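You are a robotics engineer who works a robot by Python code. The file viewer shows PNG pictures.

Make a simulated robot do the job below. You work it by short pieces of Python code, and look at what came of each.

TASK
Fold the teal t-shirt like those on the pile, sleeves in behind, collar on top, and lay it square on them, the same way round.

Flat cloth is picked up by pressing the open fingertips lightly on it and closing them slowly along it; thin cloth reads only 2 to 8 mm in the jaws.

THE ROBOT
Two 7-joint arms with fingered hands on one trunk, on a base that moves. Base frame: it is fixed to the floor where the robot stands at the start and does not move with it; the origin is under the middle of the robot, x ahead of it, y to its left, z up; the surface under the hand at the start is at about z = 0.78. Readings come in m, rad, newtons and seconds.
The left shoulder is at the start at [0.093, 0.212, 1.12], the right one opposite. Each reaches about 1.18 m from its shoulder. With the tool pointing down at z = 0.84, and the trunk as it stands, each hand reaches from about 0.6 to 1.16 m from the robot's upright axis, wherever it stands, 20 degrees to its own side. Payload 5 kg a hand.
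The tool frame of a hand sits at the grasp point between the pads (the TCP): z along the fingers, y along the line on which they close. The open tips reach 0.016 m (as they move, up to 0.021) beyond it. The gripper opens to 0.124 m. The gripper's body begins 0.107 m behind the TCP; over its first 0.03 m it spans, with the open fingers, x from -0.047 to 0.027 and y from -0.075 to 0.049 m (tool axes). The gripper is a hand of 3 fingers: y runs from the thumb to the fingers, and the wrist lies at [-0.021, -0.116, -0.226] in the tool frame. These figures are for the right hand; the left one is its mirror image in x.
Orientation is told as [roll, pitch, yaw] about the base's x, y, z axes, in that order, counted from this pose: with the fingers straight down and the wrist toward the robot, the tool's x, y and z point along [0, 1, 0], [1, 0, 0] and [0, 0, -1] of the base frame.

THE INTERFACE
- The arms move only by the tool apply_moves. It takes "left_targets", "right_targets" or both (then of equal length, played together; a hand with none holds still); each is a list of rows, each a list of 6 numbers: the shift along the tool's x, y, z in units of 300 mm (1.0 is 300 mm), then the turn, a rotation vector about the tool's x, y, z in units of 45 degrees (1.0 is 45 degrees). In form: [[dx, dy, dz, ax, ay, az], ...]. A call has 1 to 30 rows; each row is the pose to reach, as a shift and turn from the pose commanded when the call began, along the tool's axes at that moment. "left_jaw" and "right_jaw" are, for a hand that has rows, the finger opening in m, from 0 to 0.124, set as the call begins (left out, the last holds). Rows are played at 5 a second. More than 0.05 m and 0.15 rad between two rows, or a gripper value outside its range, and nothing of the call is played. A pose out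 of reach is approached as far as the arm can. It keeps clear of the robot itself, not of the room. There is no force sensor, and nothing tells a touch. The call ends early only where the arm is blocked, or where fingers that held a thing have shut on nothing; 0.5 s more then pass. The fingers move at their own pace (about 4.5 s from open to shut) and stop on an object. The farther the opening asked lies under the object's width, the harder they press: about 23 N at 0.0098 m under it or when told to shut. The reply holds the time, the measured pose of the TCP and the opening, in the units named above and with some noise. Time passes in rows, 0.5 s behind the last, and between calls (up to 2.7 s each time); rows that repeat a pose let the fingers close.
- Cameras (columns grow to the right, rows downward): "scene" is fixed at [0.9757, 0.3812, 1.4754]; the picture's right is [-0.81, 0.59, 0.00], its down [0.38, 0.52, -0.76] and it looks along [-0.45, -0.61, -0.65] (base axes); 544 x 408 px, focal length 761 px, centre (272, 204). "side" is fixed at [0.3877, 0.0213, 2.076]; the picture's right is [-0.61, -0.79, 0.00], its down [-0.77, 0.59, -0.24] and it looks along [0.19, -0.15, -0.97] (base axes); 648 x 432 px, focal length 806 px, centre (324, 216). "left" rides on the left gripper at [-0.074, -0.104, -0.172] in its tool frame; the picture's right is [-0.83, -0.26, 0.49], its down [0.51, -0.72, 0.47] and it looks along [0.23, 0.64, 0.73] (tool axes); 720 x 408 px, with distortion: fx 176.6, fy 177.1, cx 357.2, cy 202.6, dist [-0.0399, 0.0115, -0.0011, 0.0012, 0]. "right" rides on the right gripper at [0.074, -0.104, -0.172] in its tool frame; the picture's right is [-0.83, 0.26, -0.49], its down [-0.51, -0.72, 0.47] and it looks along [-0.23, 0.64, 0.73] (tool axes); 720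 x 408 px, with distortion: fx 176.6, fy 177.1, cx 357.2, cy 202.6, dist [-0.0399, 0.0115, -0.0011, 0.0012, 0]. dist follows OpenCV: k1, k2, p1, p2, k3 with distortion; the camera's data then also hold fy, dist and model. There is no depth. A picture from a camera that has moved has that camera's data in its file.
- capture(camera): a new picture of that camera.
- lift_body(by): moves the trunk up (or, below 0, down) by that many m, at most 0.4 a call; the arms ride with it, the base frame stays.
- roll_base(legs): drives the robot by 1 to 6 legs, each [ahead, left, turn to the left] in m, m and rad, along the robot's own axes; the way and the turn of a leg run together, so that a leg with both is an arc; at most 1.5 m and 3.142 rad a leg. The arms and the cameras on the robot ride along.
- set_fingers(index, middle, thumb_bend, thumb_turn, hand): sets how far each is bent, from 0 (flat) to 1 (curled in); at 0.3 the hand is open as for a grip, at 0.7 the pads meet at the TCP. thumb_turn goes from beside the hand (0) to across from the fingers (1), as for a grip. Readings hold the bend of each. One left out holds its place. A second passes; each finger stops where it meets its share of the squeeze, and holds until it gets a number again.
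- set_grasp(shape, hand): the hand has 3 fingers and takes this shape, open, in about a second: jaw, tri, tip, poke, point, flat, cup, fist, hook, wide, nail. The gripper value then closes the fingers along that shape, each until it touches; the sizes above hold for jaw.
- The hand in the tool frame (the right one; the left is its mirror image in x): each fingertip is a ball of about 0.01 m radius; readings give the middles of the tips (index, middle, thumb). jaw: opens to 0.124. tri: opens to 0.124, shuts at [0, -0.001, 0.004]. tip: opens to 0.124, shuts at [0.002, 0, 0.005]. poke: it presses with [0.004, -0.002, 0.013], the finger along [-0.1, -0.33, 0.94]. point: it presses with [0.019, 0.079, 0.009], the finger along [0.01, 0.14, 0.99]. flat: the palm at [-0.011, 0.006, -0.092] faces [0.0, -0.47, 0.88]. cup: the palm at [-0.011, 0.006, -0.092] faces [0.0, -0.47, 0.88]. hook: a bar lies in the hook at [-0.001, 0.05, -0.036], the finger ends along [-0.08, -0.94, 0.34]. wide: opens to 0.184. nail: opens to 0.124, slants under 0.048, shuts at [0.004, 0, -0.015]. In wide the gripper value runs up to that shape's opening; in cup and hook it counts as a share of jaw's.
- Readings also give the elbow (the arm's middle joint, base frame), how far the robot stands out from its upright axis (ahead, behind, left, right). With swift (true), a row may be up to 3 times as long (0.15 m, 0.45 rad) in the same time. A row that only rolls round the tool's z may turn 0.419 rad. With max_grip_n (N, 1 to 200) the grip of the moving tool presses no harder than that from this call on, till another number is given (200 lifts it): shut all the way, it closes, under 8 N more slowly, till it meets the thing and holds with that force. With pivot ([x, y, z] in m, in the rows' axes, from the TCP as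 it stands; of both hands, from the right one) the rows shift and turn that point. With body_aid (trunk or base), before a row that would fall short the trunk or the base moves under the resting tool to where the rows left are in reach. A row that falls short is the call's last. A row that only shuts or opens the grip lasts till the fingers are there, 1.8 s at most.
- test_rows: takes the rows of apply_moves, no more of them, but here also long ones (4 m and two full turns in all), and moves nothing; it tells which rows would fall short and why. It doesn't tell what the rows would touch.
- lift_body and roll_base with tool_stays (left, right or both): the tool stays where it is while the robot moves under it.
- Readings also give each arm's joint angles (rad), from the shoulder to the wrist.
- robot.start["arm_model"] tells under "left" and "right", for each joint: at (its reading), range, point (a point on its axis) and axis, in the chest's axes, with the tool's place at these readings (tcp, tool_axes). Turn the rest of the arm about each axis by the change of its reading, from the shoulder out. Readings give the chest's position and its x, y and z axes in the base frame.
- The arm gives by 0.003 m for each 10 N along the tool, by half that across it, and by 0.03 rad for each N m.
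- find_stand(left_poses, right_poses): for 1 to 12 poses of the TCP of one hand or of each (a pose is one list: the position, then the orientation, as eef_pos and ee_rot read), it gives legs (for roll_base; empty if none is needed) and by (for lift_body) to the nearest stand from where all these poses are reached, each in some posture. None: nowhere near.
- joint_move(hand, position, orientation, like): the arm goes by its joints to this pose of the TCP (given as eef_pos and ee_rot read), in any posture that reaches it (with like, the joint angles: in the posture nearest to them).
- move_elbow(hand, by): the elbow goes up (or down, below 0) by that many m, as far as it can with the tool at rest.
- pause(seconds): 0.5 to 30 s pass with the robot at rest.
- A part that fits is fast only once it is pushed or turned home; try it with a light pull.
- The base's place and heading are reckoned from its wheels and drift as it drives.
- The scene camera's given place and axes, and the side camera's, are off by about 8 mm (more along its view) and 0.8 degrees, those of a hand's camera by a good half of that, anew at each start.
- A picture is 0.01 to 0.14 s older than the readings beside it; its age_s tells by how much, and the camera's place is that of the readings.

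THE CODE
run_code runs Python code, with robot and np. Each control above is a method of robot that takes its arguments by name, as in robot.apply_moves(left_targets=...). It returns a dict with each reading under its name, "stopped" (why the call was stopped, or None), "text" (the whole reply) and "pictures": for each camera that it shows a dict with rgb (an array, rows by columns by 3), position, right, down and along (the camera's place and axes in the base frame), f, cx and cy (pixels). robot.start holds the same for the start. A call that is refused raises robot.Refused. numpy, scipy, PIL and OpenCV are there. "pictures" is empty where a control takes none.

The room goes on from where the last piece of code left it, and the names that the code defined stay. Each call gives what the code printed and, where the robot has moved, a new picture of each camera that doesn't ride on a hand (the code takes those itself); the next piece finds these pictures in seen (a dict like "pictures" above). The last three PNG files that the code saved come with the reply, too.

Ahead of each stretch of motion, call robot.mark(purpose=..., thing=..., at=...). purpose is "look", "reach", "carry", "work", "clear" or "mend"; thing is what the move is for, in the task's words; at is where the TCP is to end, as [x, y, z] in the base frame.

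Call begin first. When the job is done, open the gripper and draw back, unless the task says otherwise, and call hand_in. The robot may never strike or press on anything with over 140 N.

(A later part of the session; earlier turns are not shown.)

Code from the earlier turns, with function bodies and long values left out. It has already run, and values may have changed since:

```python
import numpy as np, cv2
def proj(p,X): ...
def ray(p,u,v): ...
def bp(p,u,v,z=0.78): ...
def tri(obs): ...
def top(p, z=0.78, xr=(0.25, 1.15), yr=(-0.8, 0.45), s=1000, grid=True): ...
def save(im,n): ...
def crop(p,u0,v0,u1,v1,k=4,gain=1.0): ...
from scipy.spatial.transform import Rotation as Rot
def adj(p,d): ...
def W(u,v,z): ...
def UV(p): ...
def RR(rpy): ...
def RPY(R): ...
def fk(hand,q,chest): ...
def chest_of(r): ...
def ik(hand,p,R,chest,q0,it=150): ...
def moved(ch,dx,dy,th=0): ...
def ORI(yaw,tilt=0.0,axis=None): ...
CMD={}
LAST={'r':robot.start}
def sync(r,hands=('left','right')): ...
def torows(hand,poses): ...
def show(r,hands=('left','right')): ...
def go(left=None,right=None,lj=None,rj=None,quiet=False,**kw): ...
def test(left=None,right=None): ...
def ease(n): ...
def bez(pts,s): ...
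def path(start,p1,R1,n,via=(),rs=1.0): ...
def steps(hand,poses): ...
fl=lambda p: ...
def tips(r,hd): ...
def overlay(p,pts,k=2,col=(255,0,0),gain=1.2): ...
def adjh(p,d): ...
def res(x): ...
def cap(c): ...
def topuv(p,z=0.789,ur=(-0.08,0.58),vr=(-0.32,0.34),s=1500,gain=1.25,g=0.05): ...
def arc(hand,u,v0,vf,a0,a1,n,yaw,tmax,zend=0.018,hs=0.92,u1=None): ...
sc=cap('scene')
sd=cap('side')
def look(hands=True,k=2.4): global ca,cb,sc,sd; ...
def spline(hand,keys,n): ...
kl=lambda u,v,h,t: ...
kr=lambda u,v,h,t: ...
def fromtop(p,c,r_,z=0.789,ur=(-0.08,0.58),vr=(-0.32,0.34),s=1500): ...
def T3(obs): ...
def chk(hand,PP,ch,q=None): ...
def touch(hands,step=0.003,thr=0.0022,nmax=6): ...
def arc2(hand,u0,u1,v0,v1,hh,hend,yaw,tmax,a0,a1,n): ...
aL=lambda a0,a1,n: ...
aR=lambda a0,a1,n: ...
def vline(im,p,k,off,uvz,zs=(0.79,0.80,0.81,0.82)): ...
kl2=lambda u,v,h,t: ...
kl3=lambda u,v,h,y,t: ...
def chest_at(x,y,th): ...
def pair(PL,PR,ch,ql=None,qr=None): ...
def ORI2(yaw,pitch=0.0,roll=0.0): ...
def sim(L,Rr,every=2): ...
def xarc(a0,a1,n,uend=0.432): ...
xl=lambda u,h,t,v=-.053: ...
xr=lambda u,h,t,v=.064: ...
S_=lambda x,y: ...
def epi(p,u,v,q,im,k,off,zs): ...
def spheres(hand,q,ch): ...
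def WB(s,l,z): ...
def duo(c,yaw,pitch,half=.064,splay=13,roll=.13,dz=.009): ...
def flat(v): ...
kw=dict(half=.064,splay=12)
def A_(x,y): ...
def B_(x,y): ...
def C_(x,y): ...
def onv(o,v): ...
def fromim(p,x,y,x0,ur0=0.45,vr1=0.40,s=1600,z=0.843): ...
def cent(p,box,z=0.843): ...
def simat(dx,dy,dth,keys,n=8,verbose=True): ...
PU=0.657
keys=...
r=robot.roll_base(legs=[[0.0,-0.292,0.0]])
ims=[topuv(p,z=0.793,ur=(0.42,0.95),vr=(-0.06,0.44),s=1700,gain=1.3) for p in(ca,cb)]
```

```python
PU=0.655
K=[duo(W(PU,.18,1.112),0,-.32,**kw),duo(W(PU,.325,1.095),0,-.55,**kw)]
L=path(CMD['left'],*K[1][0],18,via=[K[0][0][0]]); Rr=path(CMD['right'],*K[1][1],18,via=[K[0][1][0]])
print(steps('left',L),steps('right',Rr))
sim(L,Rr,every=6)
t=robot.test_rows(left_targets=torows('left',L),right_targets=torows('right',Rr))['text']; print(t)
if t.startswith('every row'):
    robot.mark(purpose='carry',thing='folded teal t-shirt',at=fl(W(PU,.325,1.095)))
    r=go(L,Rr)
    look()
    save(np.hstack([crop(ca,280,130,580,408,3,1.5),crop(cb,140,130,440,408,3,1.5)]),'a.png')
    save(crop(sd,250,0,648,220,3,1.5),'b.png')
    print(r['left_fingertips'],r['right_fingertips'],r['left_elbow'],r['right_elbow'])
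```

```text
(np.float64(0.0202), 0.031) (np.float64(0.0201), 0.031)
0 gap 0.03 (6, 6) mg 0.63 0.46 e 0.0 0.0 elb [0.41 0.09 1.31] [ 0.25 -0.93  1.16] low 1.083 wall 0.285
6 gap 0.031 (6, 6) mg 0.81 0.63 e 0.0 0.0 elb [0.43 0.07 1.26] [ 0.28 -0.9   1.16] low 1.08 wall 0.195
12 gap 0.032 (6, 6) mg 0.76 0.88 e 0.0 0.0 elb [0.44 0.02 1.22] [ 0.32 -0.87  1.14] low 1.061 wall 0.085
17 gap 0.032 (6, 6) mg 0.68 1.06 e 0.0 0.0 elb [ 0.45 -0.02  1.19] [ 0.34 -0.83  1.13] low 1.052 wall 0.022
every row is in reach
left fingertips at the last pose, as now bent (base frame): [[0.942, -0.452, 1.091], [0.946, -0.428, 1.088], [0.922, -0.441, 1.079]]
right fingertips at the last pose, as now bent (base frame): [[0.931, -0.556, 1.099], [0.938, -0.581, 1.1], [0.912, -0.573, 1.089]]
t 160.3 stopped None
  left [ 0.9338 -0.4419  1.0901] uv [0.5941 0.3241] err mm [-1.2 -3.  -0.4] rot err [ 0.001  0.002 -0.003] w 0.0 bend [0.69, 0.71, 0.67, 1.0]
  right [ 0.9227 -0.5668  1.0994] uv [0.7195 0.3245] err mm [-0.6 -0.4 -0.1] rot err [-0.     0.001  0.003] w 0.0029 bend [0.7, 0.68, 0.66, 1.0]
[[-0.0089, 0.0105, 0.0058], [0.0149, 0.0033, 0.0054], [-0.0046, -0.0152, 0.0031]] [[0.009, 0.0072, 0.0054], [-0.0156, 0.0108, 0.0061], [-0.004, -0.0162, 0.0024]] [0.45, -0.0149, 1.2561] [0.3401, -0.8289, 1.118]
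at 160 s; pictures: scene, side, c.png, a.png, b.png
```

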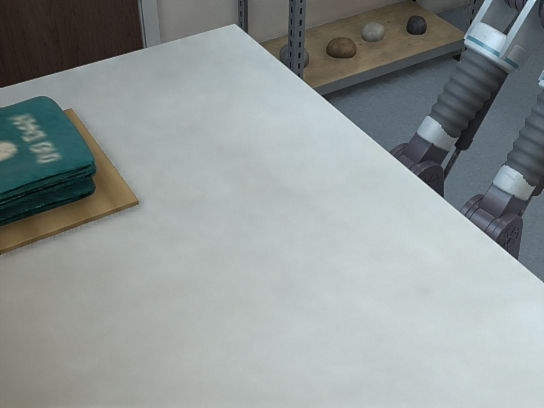

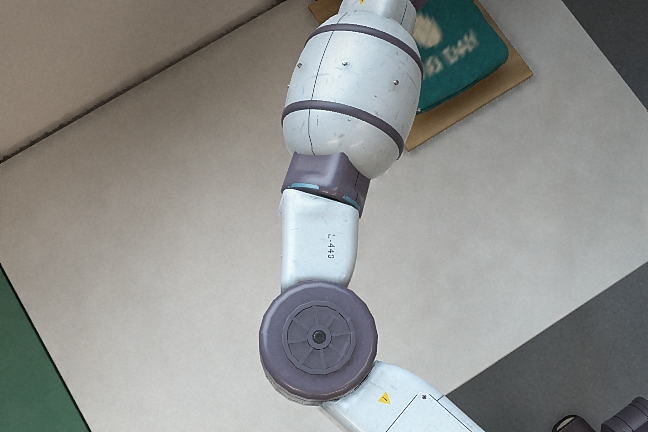

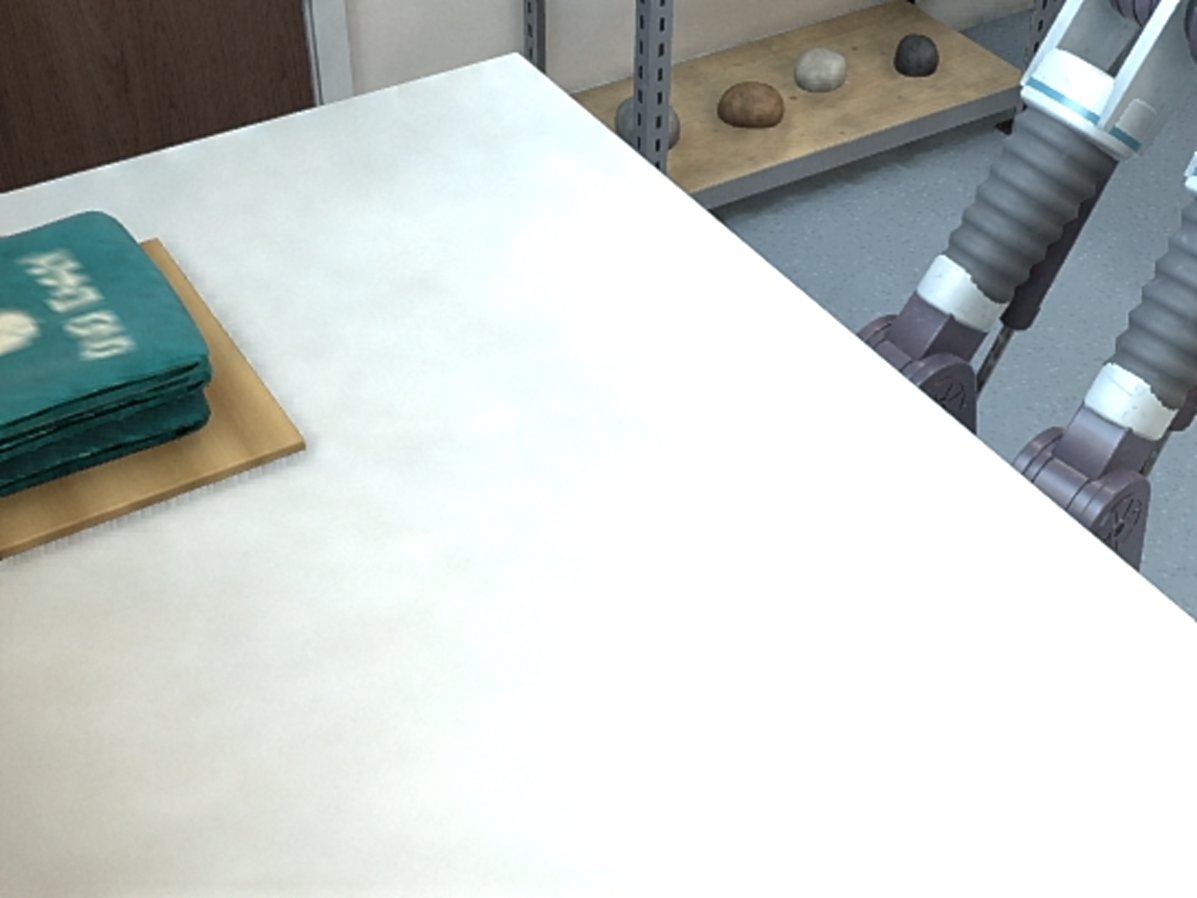

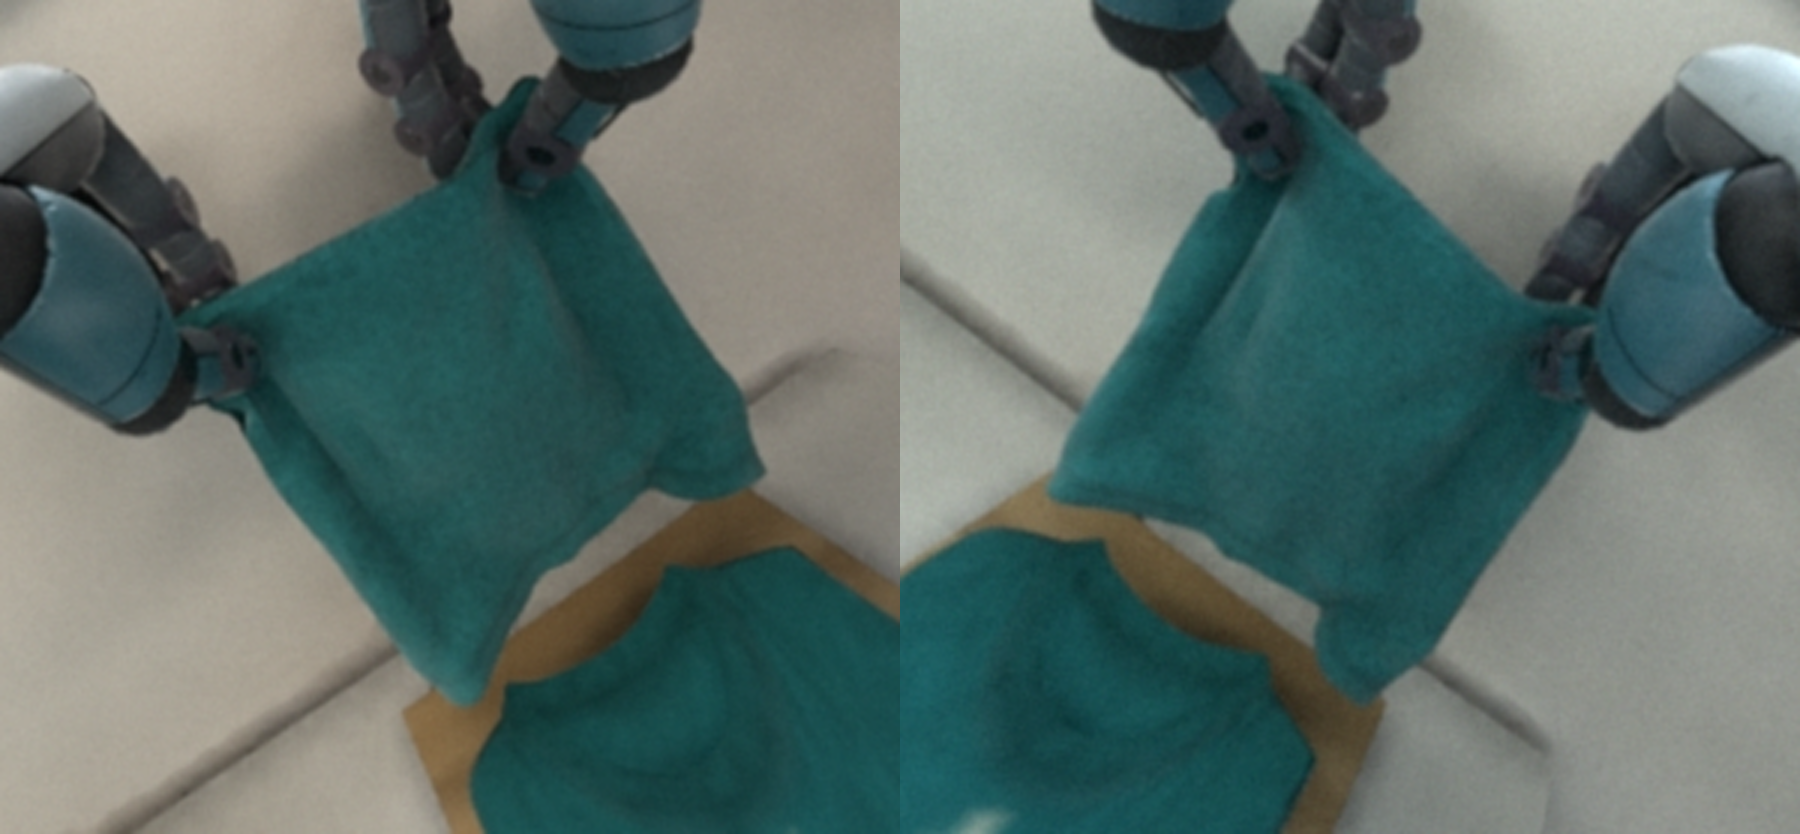

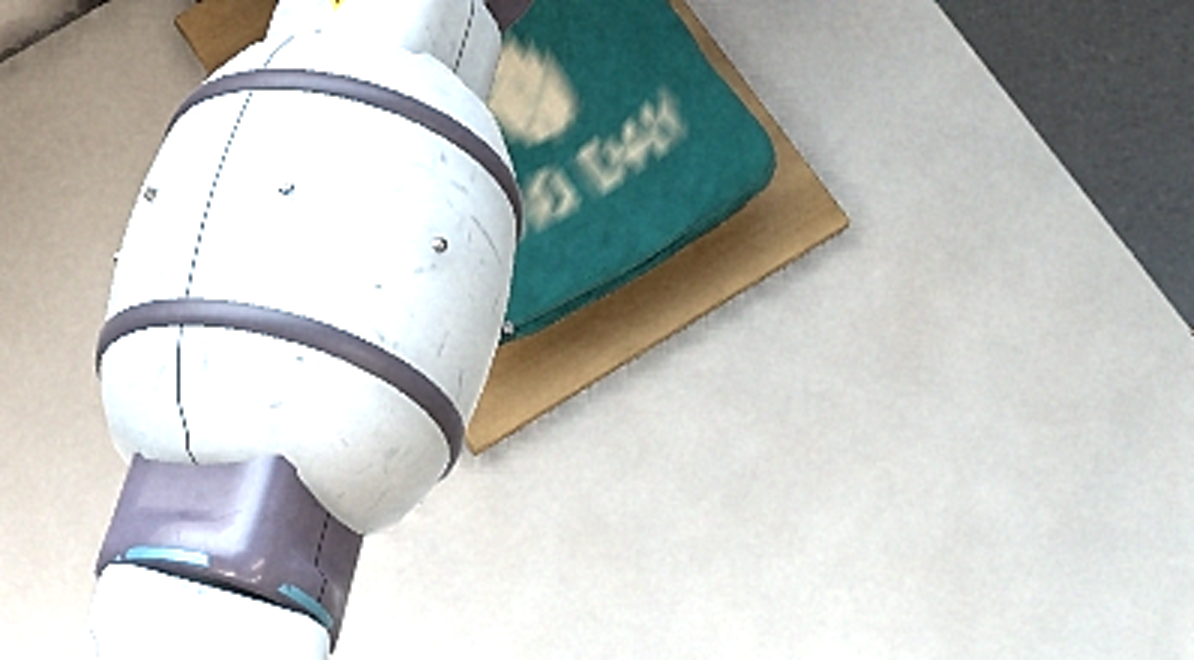

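```python
def A_(x,y): return (ca,280+x/3-.33,130+y/3-.33)
def B_(x,y): return (cb,140+(x-900)/3-.33,130+y/3-.33)
print('hem L corner',T3([A_(468,706),B_(1052,497)]))
print('hem mid',T3([A_(560,567),B_(1225,555)]))
print('hem R kink',T3([A_(650,488),B_(1320,606)]))
print('hem R corner',T3([A_(765,472),B_(1366,704)]))
print('pile neck L',T3([A_(507,686),B_(1104,542)]))
print('pile neck R',T3([A_(668,566),B_(1268,657)]))
print('pile shoulder R',T3([A_(793,547),B_(1314,758)]))
print('board far R',T3([A_(752,490),B_(1384,706)]))
```

```text
hem L corner (array([0.5899, 0.2667, 0.9185]), [0.004, 0.004])
hem mid (array([0.6583, 0.298 , 0.9016]), [0.0036, 0.0036])
hem R kink (array([0.7085, 0.2875, 0.9282]), [0.0042, 0.0042])
hem R corner (array([0.748 , 0.2722, 0.9194]), [0.0042, 0.0042])
pile neck L (array([0.6049, 0.2914, 0.8654]), [0.0041, 0.0041])
pile neck R (array([0.7043, 0.2956, 0.8602]), [0.0041, 0.0041])
pile shoulder R (array([0.7469, 0.2708, 0.8688]), [0.0042, 0.0042])
board far R (array([0.7727, 0.3143, 0.8409]), [0.0074, 0.0074])
at 160 s; pictures: none, as the robot has not moved
```

```python
PU=0.654
K=[duo(W(PU,.322,1.045),0,-.55,**kw),duo(W(PU,.285,1.028),0,-.55,**kw),duo(W(PU,.24,1.012),0,-.56,**kw),duo(W(PU,.195,.985),0,-.58,**kw)]
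L=spline('left',[k[0] for k in K],16); Rr=spline('right',[k[1] for k in K],16)
print(steps('left',L),steps('right',Rr))
sim(L,Rr,every=5)
robot.mark(purpose='carry',thing='folded teal t-shirt onto the pile',at=fl(W(PU,.095,.88)))
r=go(L,Rr)
look()
save(np.hstack([crop(ca,280,130,580,408,3,1.5),crop(cb,140,130,440,408,3,1.5)]),'a.png')
save(crop(sd,250,0,648,220,3,1.5),'b.png')
save(crop(sc,0,0,240,260,4,1.5),'c.png')
print(r['left_fingertips'],r['right_fingertips'],r['left_elbow'],r['right_elbow'])
```

```text
(np.float64(0.016), 0.005) (np.float64(0.016), 0.005)
0 gap 0.032 (6, 6) mg 0.68 1.06 e 0.0 0.0 elb [ 0.45 -0.01  1.24] [ 0.34 -0.83  1.11] low 1.03 wall 0.022
5 gap 0.032 (6, 6) mg 0.71 1.02 e 0.0 0.0 elb [ 0.44 -0.    1.18] [ 0.32 -0.84  1.09] low 1.006 wall 0.039
10 gap 0.032 (6, 6) mg 0.78 0.84 e 0.0 0.0 elb [0.43 0.03 1.15] [ 0.28 -0.86  1.07] low 0.988 wall 0.096
15 gap 0.032 (6, 6) mg 0.84 0.68 e 0.0 0.0 elb [0.4  0.06 1.1 ] [ 0.24 -0.89  1.05] low 0.967 wall 0.154
t 164.3 stopped None
  left [ 0.8046 -0.4291  0.9808] uv [0.5932 0.1943] err mm [-1.  -3.1  0.3] rot err [-0.001  0.004 -0.005] w 0.0 bend [0.69, 0.71, 0.67, 1.0]
  right [ 0.7938 -0.5536  0.9896] uv [0.7181 0.1949] err mm [-0.1 -0.1  0.1] rot err [ 0.002  0.004 -0.   ] w 0.0029 bend [0.7, 0.68, 0.66, 1.0]
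[[-0.0089, 0.0105, 0.0058], [0.0149, 0.0033, 0.0054], [-0.0046, -0.0152, 0.0031]] [[0.009, 0.0072, 0.0054], [-0.0156, 0.0108, 0.0061], [-0.004, -0.0162, 0.0024]] [0.4201, 0.0619, 1.1679] [0.244, -0.886, 1.0471]
at 164 s; pictures: scene, side, a.png, b.png, c.png
```

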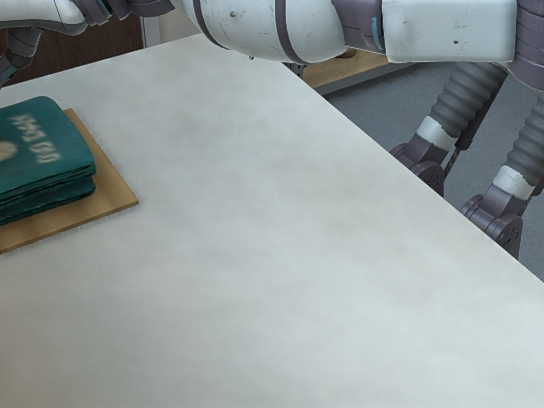

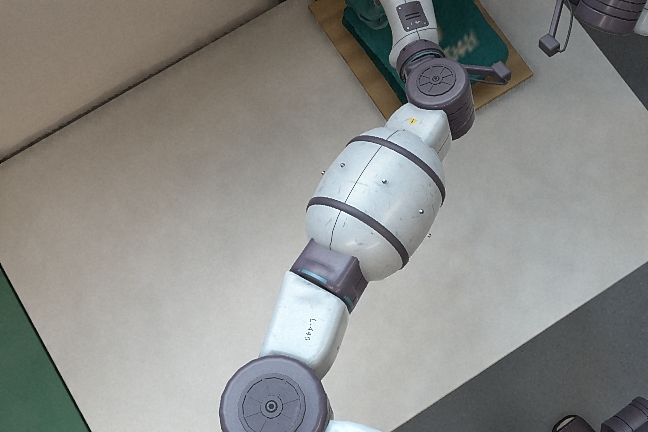

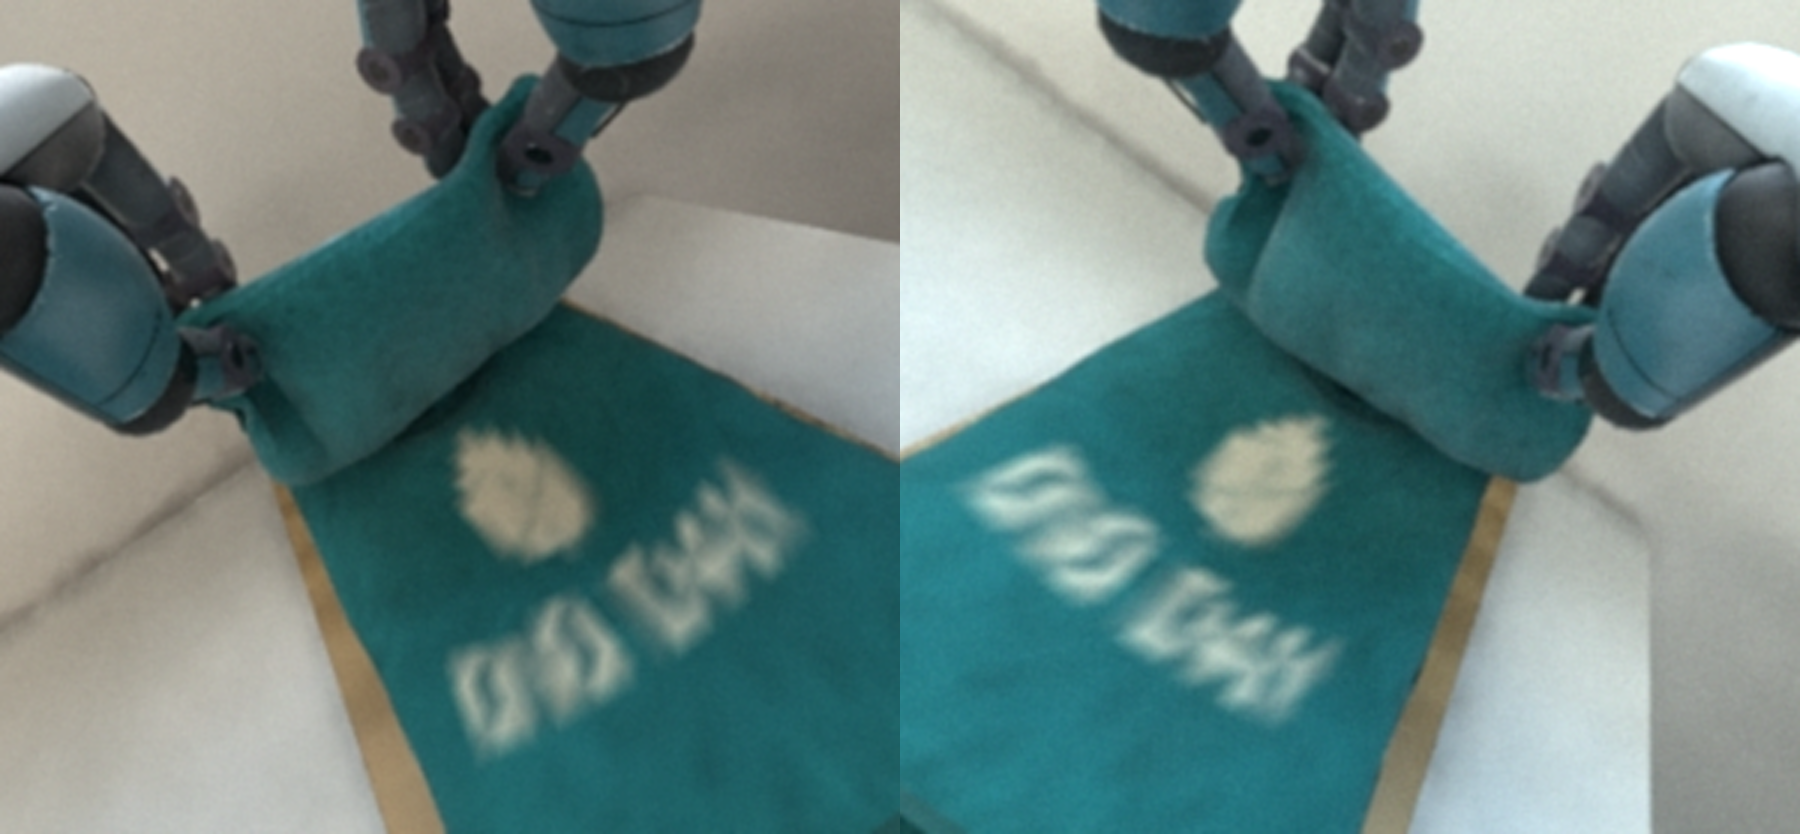

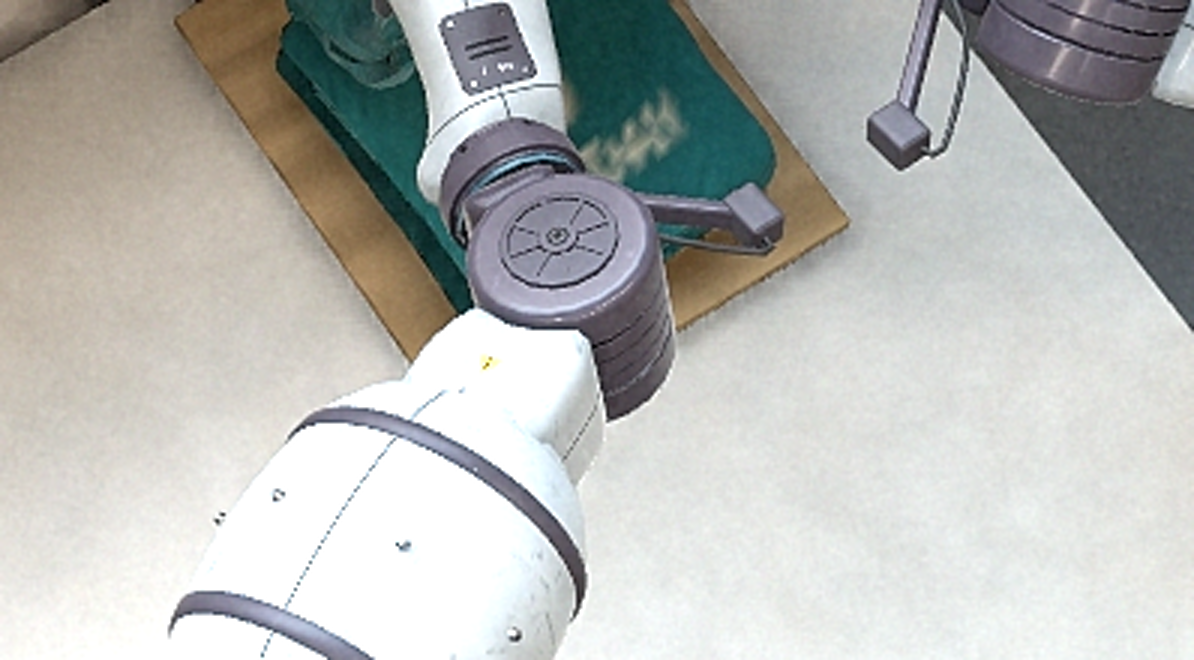

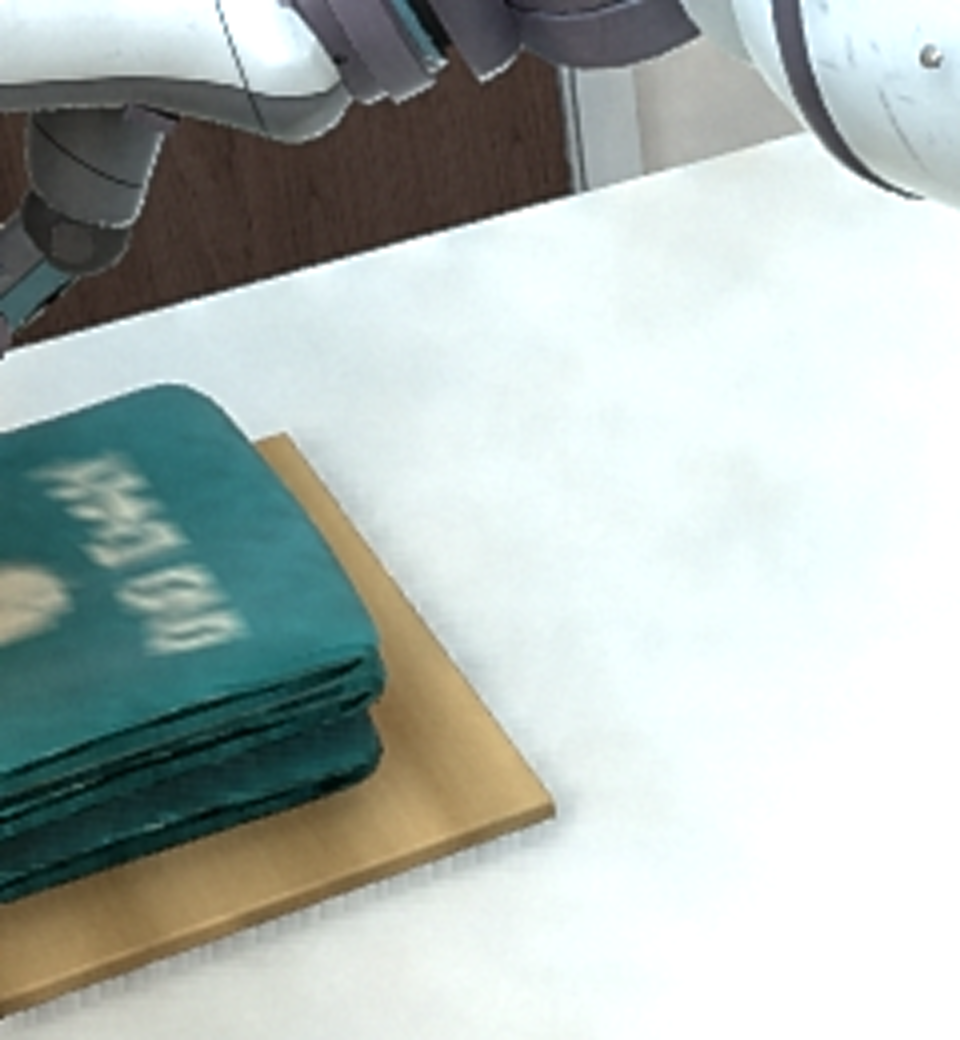

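```python
K=[duo(W(PU,.155,.95),0,-.6,**kw),duo(W(PU,.122,.915),0,-.62,**kw),duo(W(PU,.10,.888),0,-.65,**kw)]
L=spline('left',[k[0] for k in K],12); Rr=spline('right',[k[1] for k in K],12)
print(steps('left',L),steps('right',Rr))
sim(L,Rr,every=5)
r=go(L,Rr)
def look2():
    look()
    save(np.hstack([crop(ca,280,130,580,408,3,1.5),crop(cb,140,130,440,408,3,1.5)]),'a.png')
    save(crop(sd,250,0,648,220,3,1.5),'b.png')
    save(crop(sc,0,0,240,260,4,1.5),'c.png')
look2()
print(r['left_fingertips'],r['right_fingertips'],r['left_elbow'],r['right_elbow'])
```

```text
(np.float64(0.0138), 0.008) (np.float64(0.0138), 0.008)
0 gap 0.032 (6, 6) mg 0.83 0.65 e 0.0 0.0 elb [0.41 0.07 1.15] [ 0.24 -0.89  1.04] low 0.961 wall 0.165
5 gap 0.032 (6, 6) mg 0.73 0.55 e 0.0 0.0 elb [0.39 0.08 1.09] [ 0.19 -0.9   1.02] low 0.937 wall 0.213
10 gap 0.032 (6, 6) mg 0.68 0.51 e 0.0 0.0 elb [0.36 0.09 1.04] [ 0.16 -0.9   1.  ] low 0.921 wall 0.248
11 gap 0.032 (6, 6) mg 0.68 0.5 e 0.0 0.0 elb [0.36 0.09 1.03] [ 0.16 -0.9   0.99] low 0.915 wall 0.253
t 167.9 stopped None
  left [ 0.7101 -0.4199  0.8849] uv [0.5927 0.0993] err mm [-0.9 -2.6  1.4] rot err [-0.001  0.002 -0.002] w 0.0 bend [0.69, 0.71, 0.67, 1.0]
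  right [ 0.6985 -0.5443  0.8929] uv [0.7176 0.0992] err mm [-0.8  0.5  0.4] rot err [ 0.003 -0.003  0.001] w 0.0026 bend [0.7, 0.68, 0.67, 1.0]
[[-0.0089, 0.0105, 0.0058], [0.0149, 0.0033, 0.0054], [-0.0046, -0.0152, 0.0031]] [[0.009, 0.0072, 0.0054], [-0.0156, 0.0108, 0.0061], [-0.0033, -0.0165, 0.0029]] [0.385, 0.0911, 1.09] [0.156, -0.903, 0.991]
at 168 s; pictures: scene, side, a.png, b.png, c.png
```

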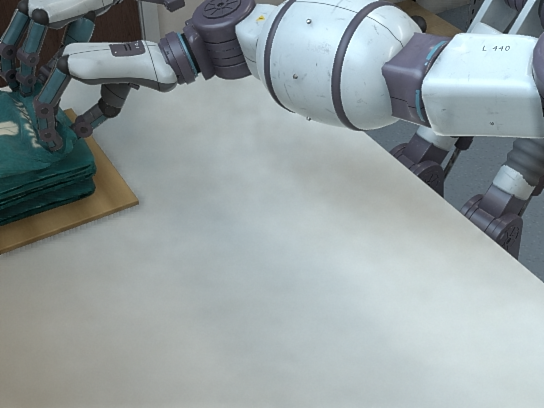

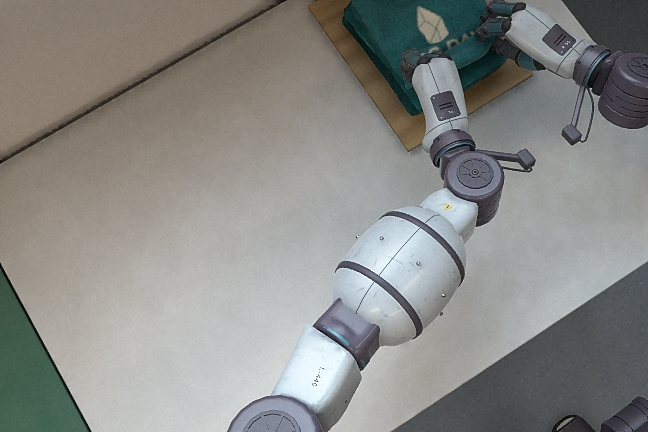

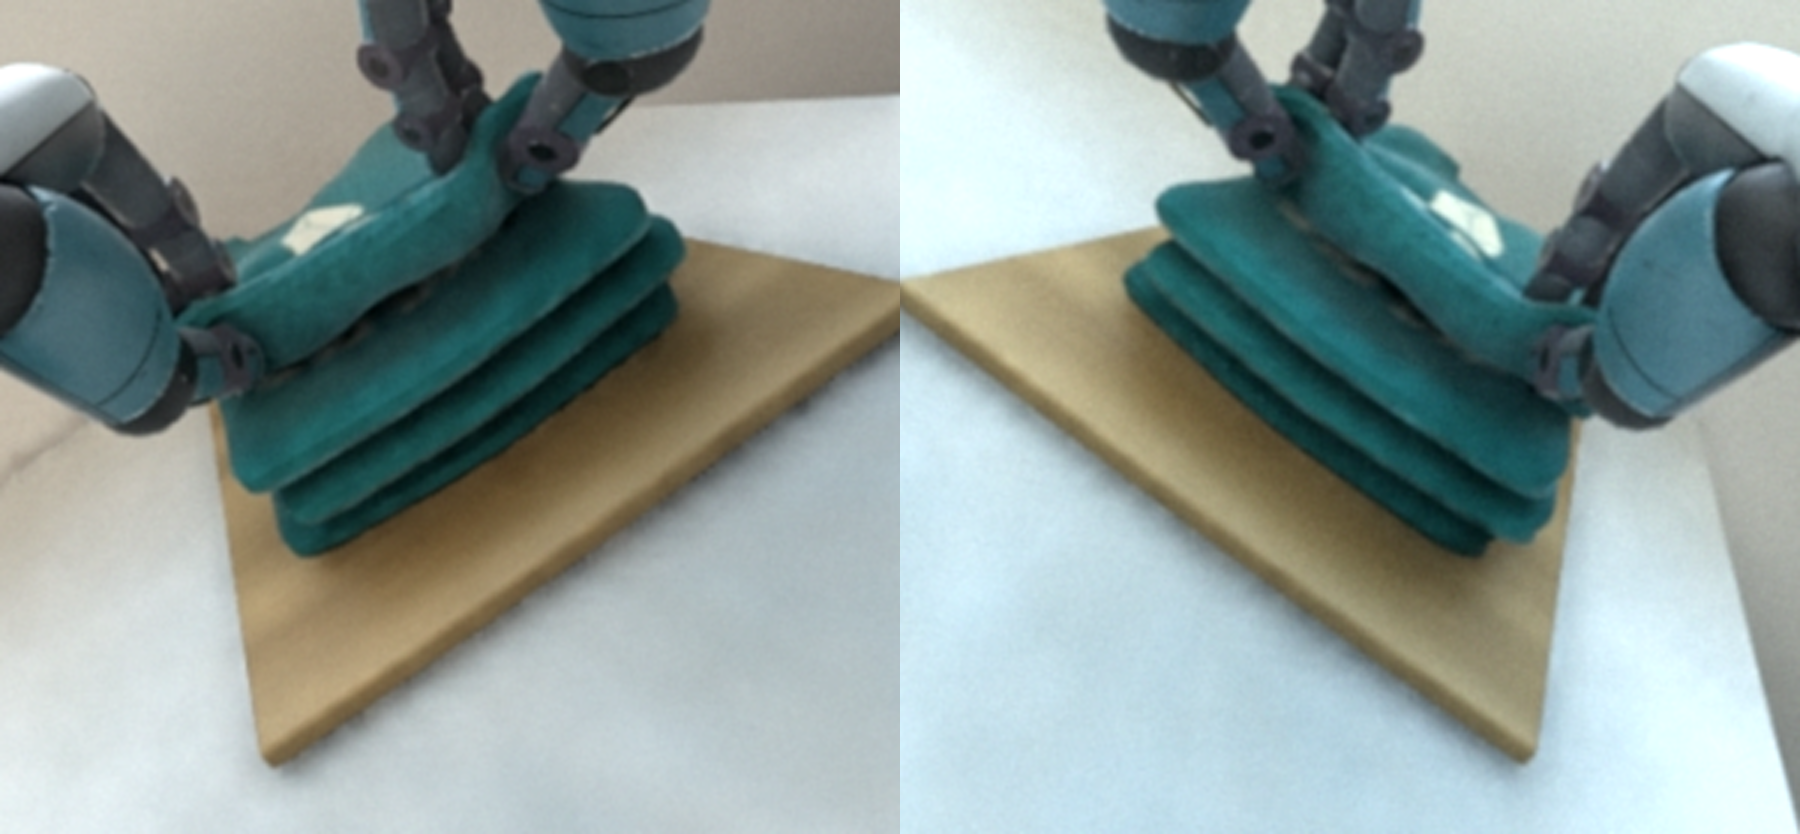

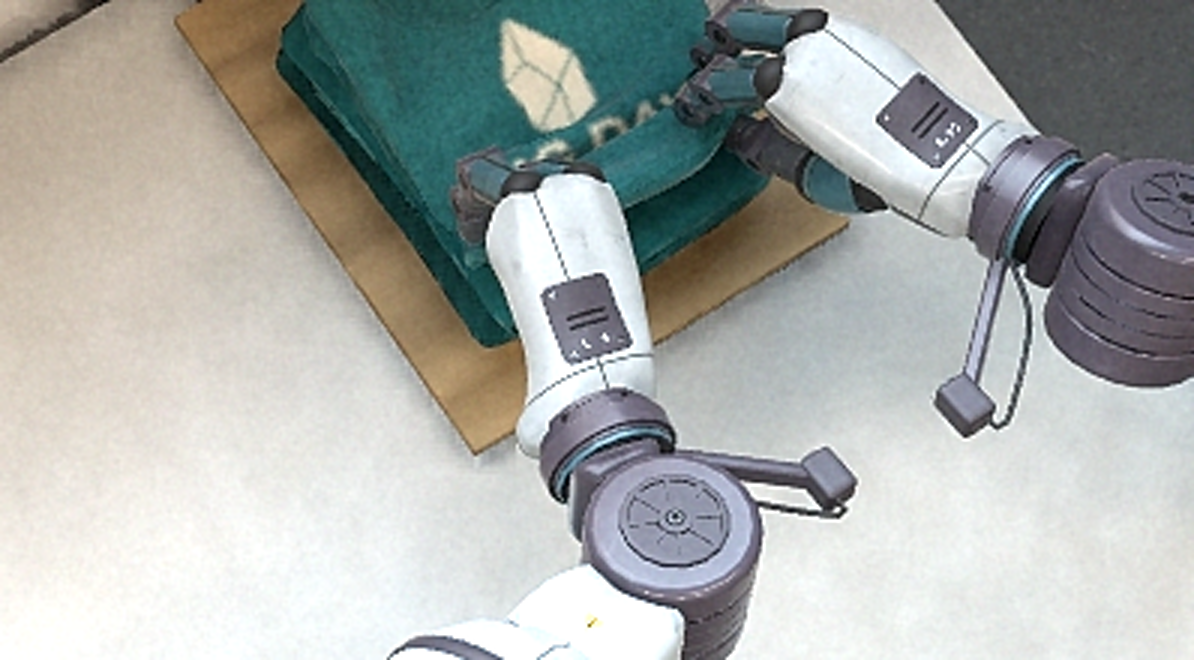

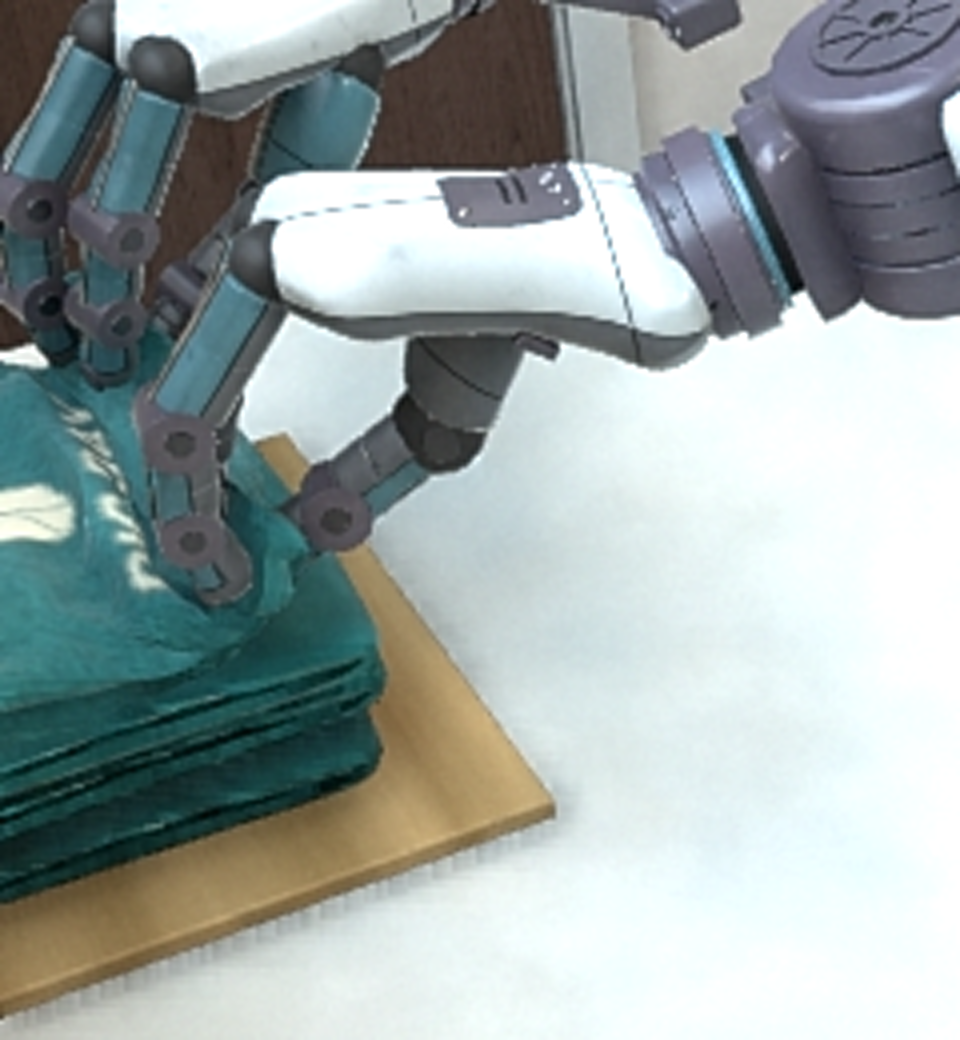

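```python
save(topuv(sd,z=0.868,ur=(0.50,0.82),vr=(0.0,0.34),s=2800,gain=1.7,g=0.02),'a.png')
save(crop(sc,0,70,120,230,7,1.7),'b.png')
save(crop(sd,330,0,530,130,6,1.7),'c.png')
```

```text
at 168 s; pictures: a.png, b.png, c.png
```

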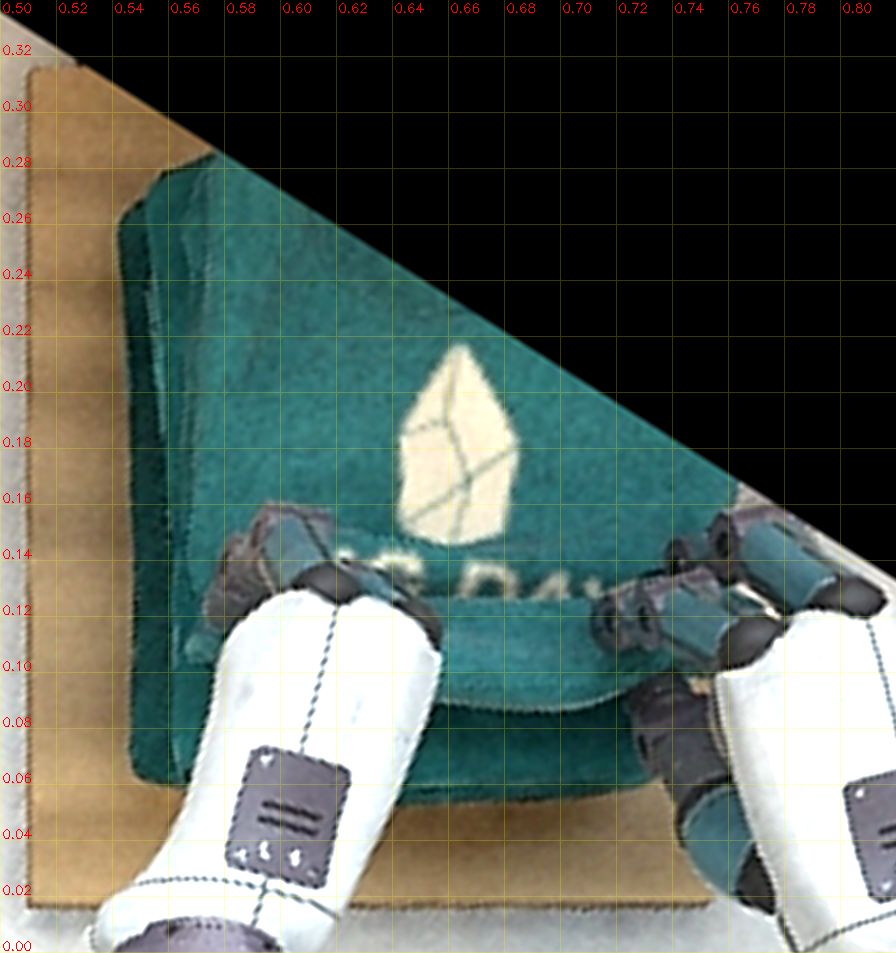

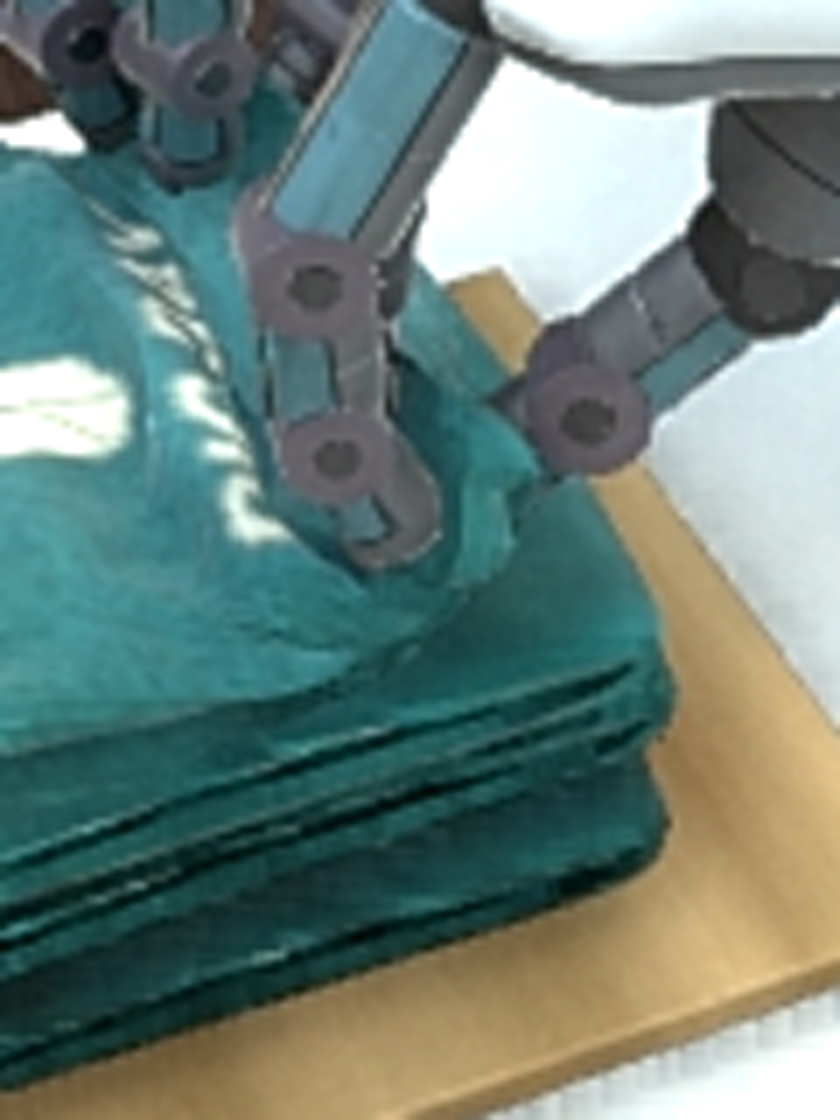

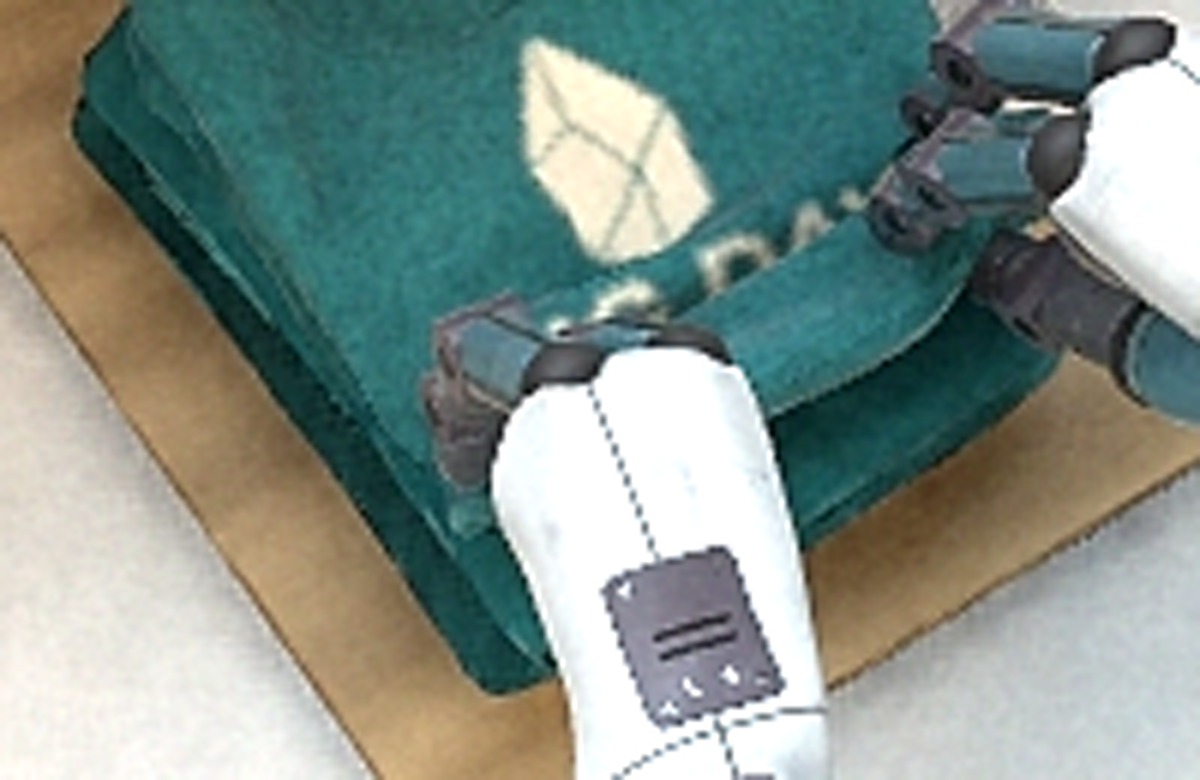

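```python
K=[duo(W(PU,.099,.884),0,-.65,**kw),duo(W(PU,.096,.885),0,-.53,**kw),duo(W(PU,.093,.888),0,-.40,**kw),duo(W(PU,.091,.890),0,-.30,**kw)]
L=spline('left',[k[0] for k in K],12); Rr=spline('right',[k[1] for k in K],12)
print(steps('left',L),steps('right',Rr))
sim(L,Rr,every=5)
robot.mark(purpose='clear',thing='folded teal t-shirt',at=fl(W(PU,.091,.89)))
r=go(L,Rr,lj=0.075,rj=0.075)
def look3():
    look()
    save(np.hstack([crop(ca,280,130,580,408,3,1.5),crop(cb,140,130,440,408,3,1.5)]),'a.png')
    save(topuv(sd,z=0.868,ur=(0.50,0.82),vr=(0.0,0.34),s=2800,gain=1.7,g=0.02),'b.png')
    save(crop(sc,0,60,150,240,6,1.6),'c.png')
look3()
def tips(r):
    for h in('left','right'):
        p=np.array(r[h+'_eef_pos']); R=RR(r[h+'_ee_rot'])
        print(h,[np.r_[UV(p+R@np.array(t)),(p+R@np.array(t))[2]].round(4).tolist() for t in r[h+'_fingertips']])
tips(r)
```

```text
(np.float64(0.002), 0.043) (np.float64(0.002), 0.043)
0 gap 0.032 (6, 6) mg 0.68 0.51 e 0.0 0.0 elb [0.38 0.09 1.08] [ 0.16 -0.9   0.99] low 0.914 wall 0.253
5 gap 0.032 (6, 6) mg 0.68 0.51 e 0.0 0.0 elb [0.38 0.09 1.07] [ 0.17 -0.91  1.01] low 0.931 wall 0.251
10 gap 0.032 (6, 6) mg 0.71 0.53 e 0.0 0.0 elb [0.38 0.09 1.08] [ 0.2  -0.91  1.04] low 0.958 wall 0.246
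11 gap 0.032 (6, 6) mg 0.72 0.54 e 0.0 0.0 elb [0.39 0.08 1.08] [ 0.2  -0.91  1.04] low 0.961 wall 0.245
t 170.7 stopped None
  left [ 0.7021 -0.4177  0.8857] uv [0.5912 0.0912] err mm [ 0.1 -1.2  0.2] rot err [ 0.004 -0.003  0.001] w 0.0749 bend [0.46, 0.46, 0.46, 0.99]
  right [ 0.6901 -0.5451  0.8948] uv [0.7192 0.0909] err mm [-0.2 -1.1  0.3] rot err [ 0.004 -0.001 -0.   ] w 0.0742 bend [0.46, 0.46, 0.47, 0.99]
left [[0.6099, 0.1345, 0.8953], [0.5857, 0.1403, 0.8936], [0.5812, 0.0464, 0.8684]]
right [[0.701, 0.1349, 0.9047], [0.7245, 0.1396, 0.9023], [0.7294, 0.0461, 0.8782]]
at 171 s; pictures: scene, side, a.png, b.png, c.png
```

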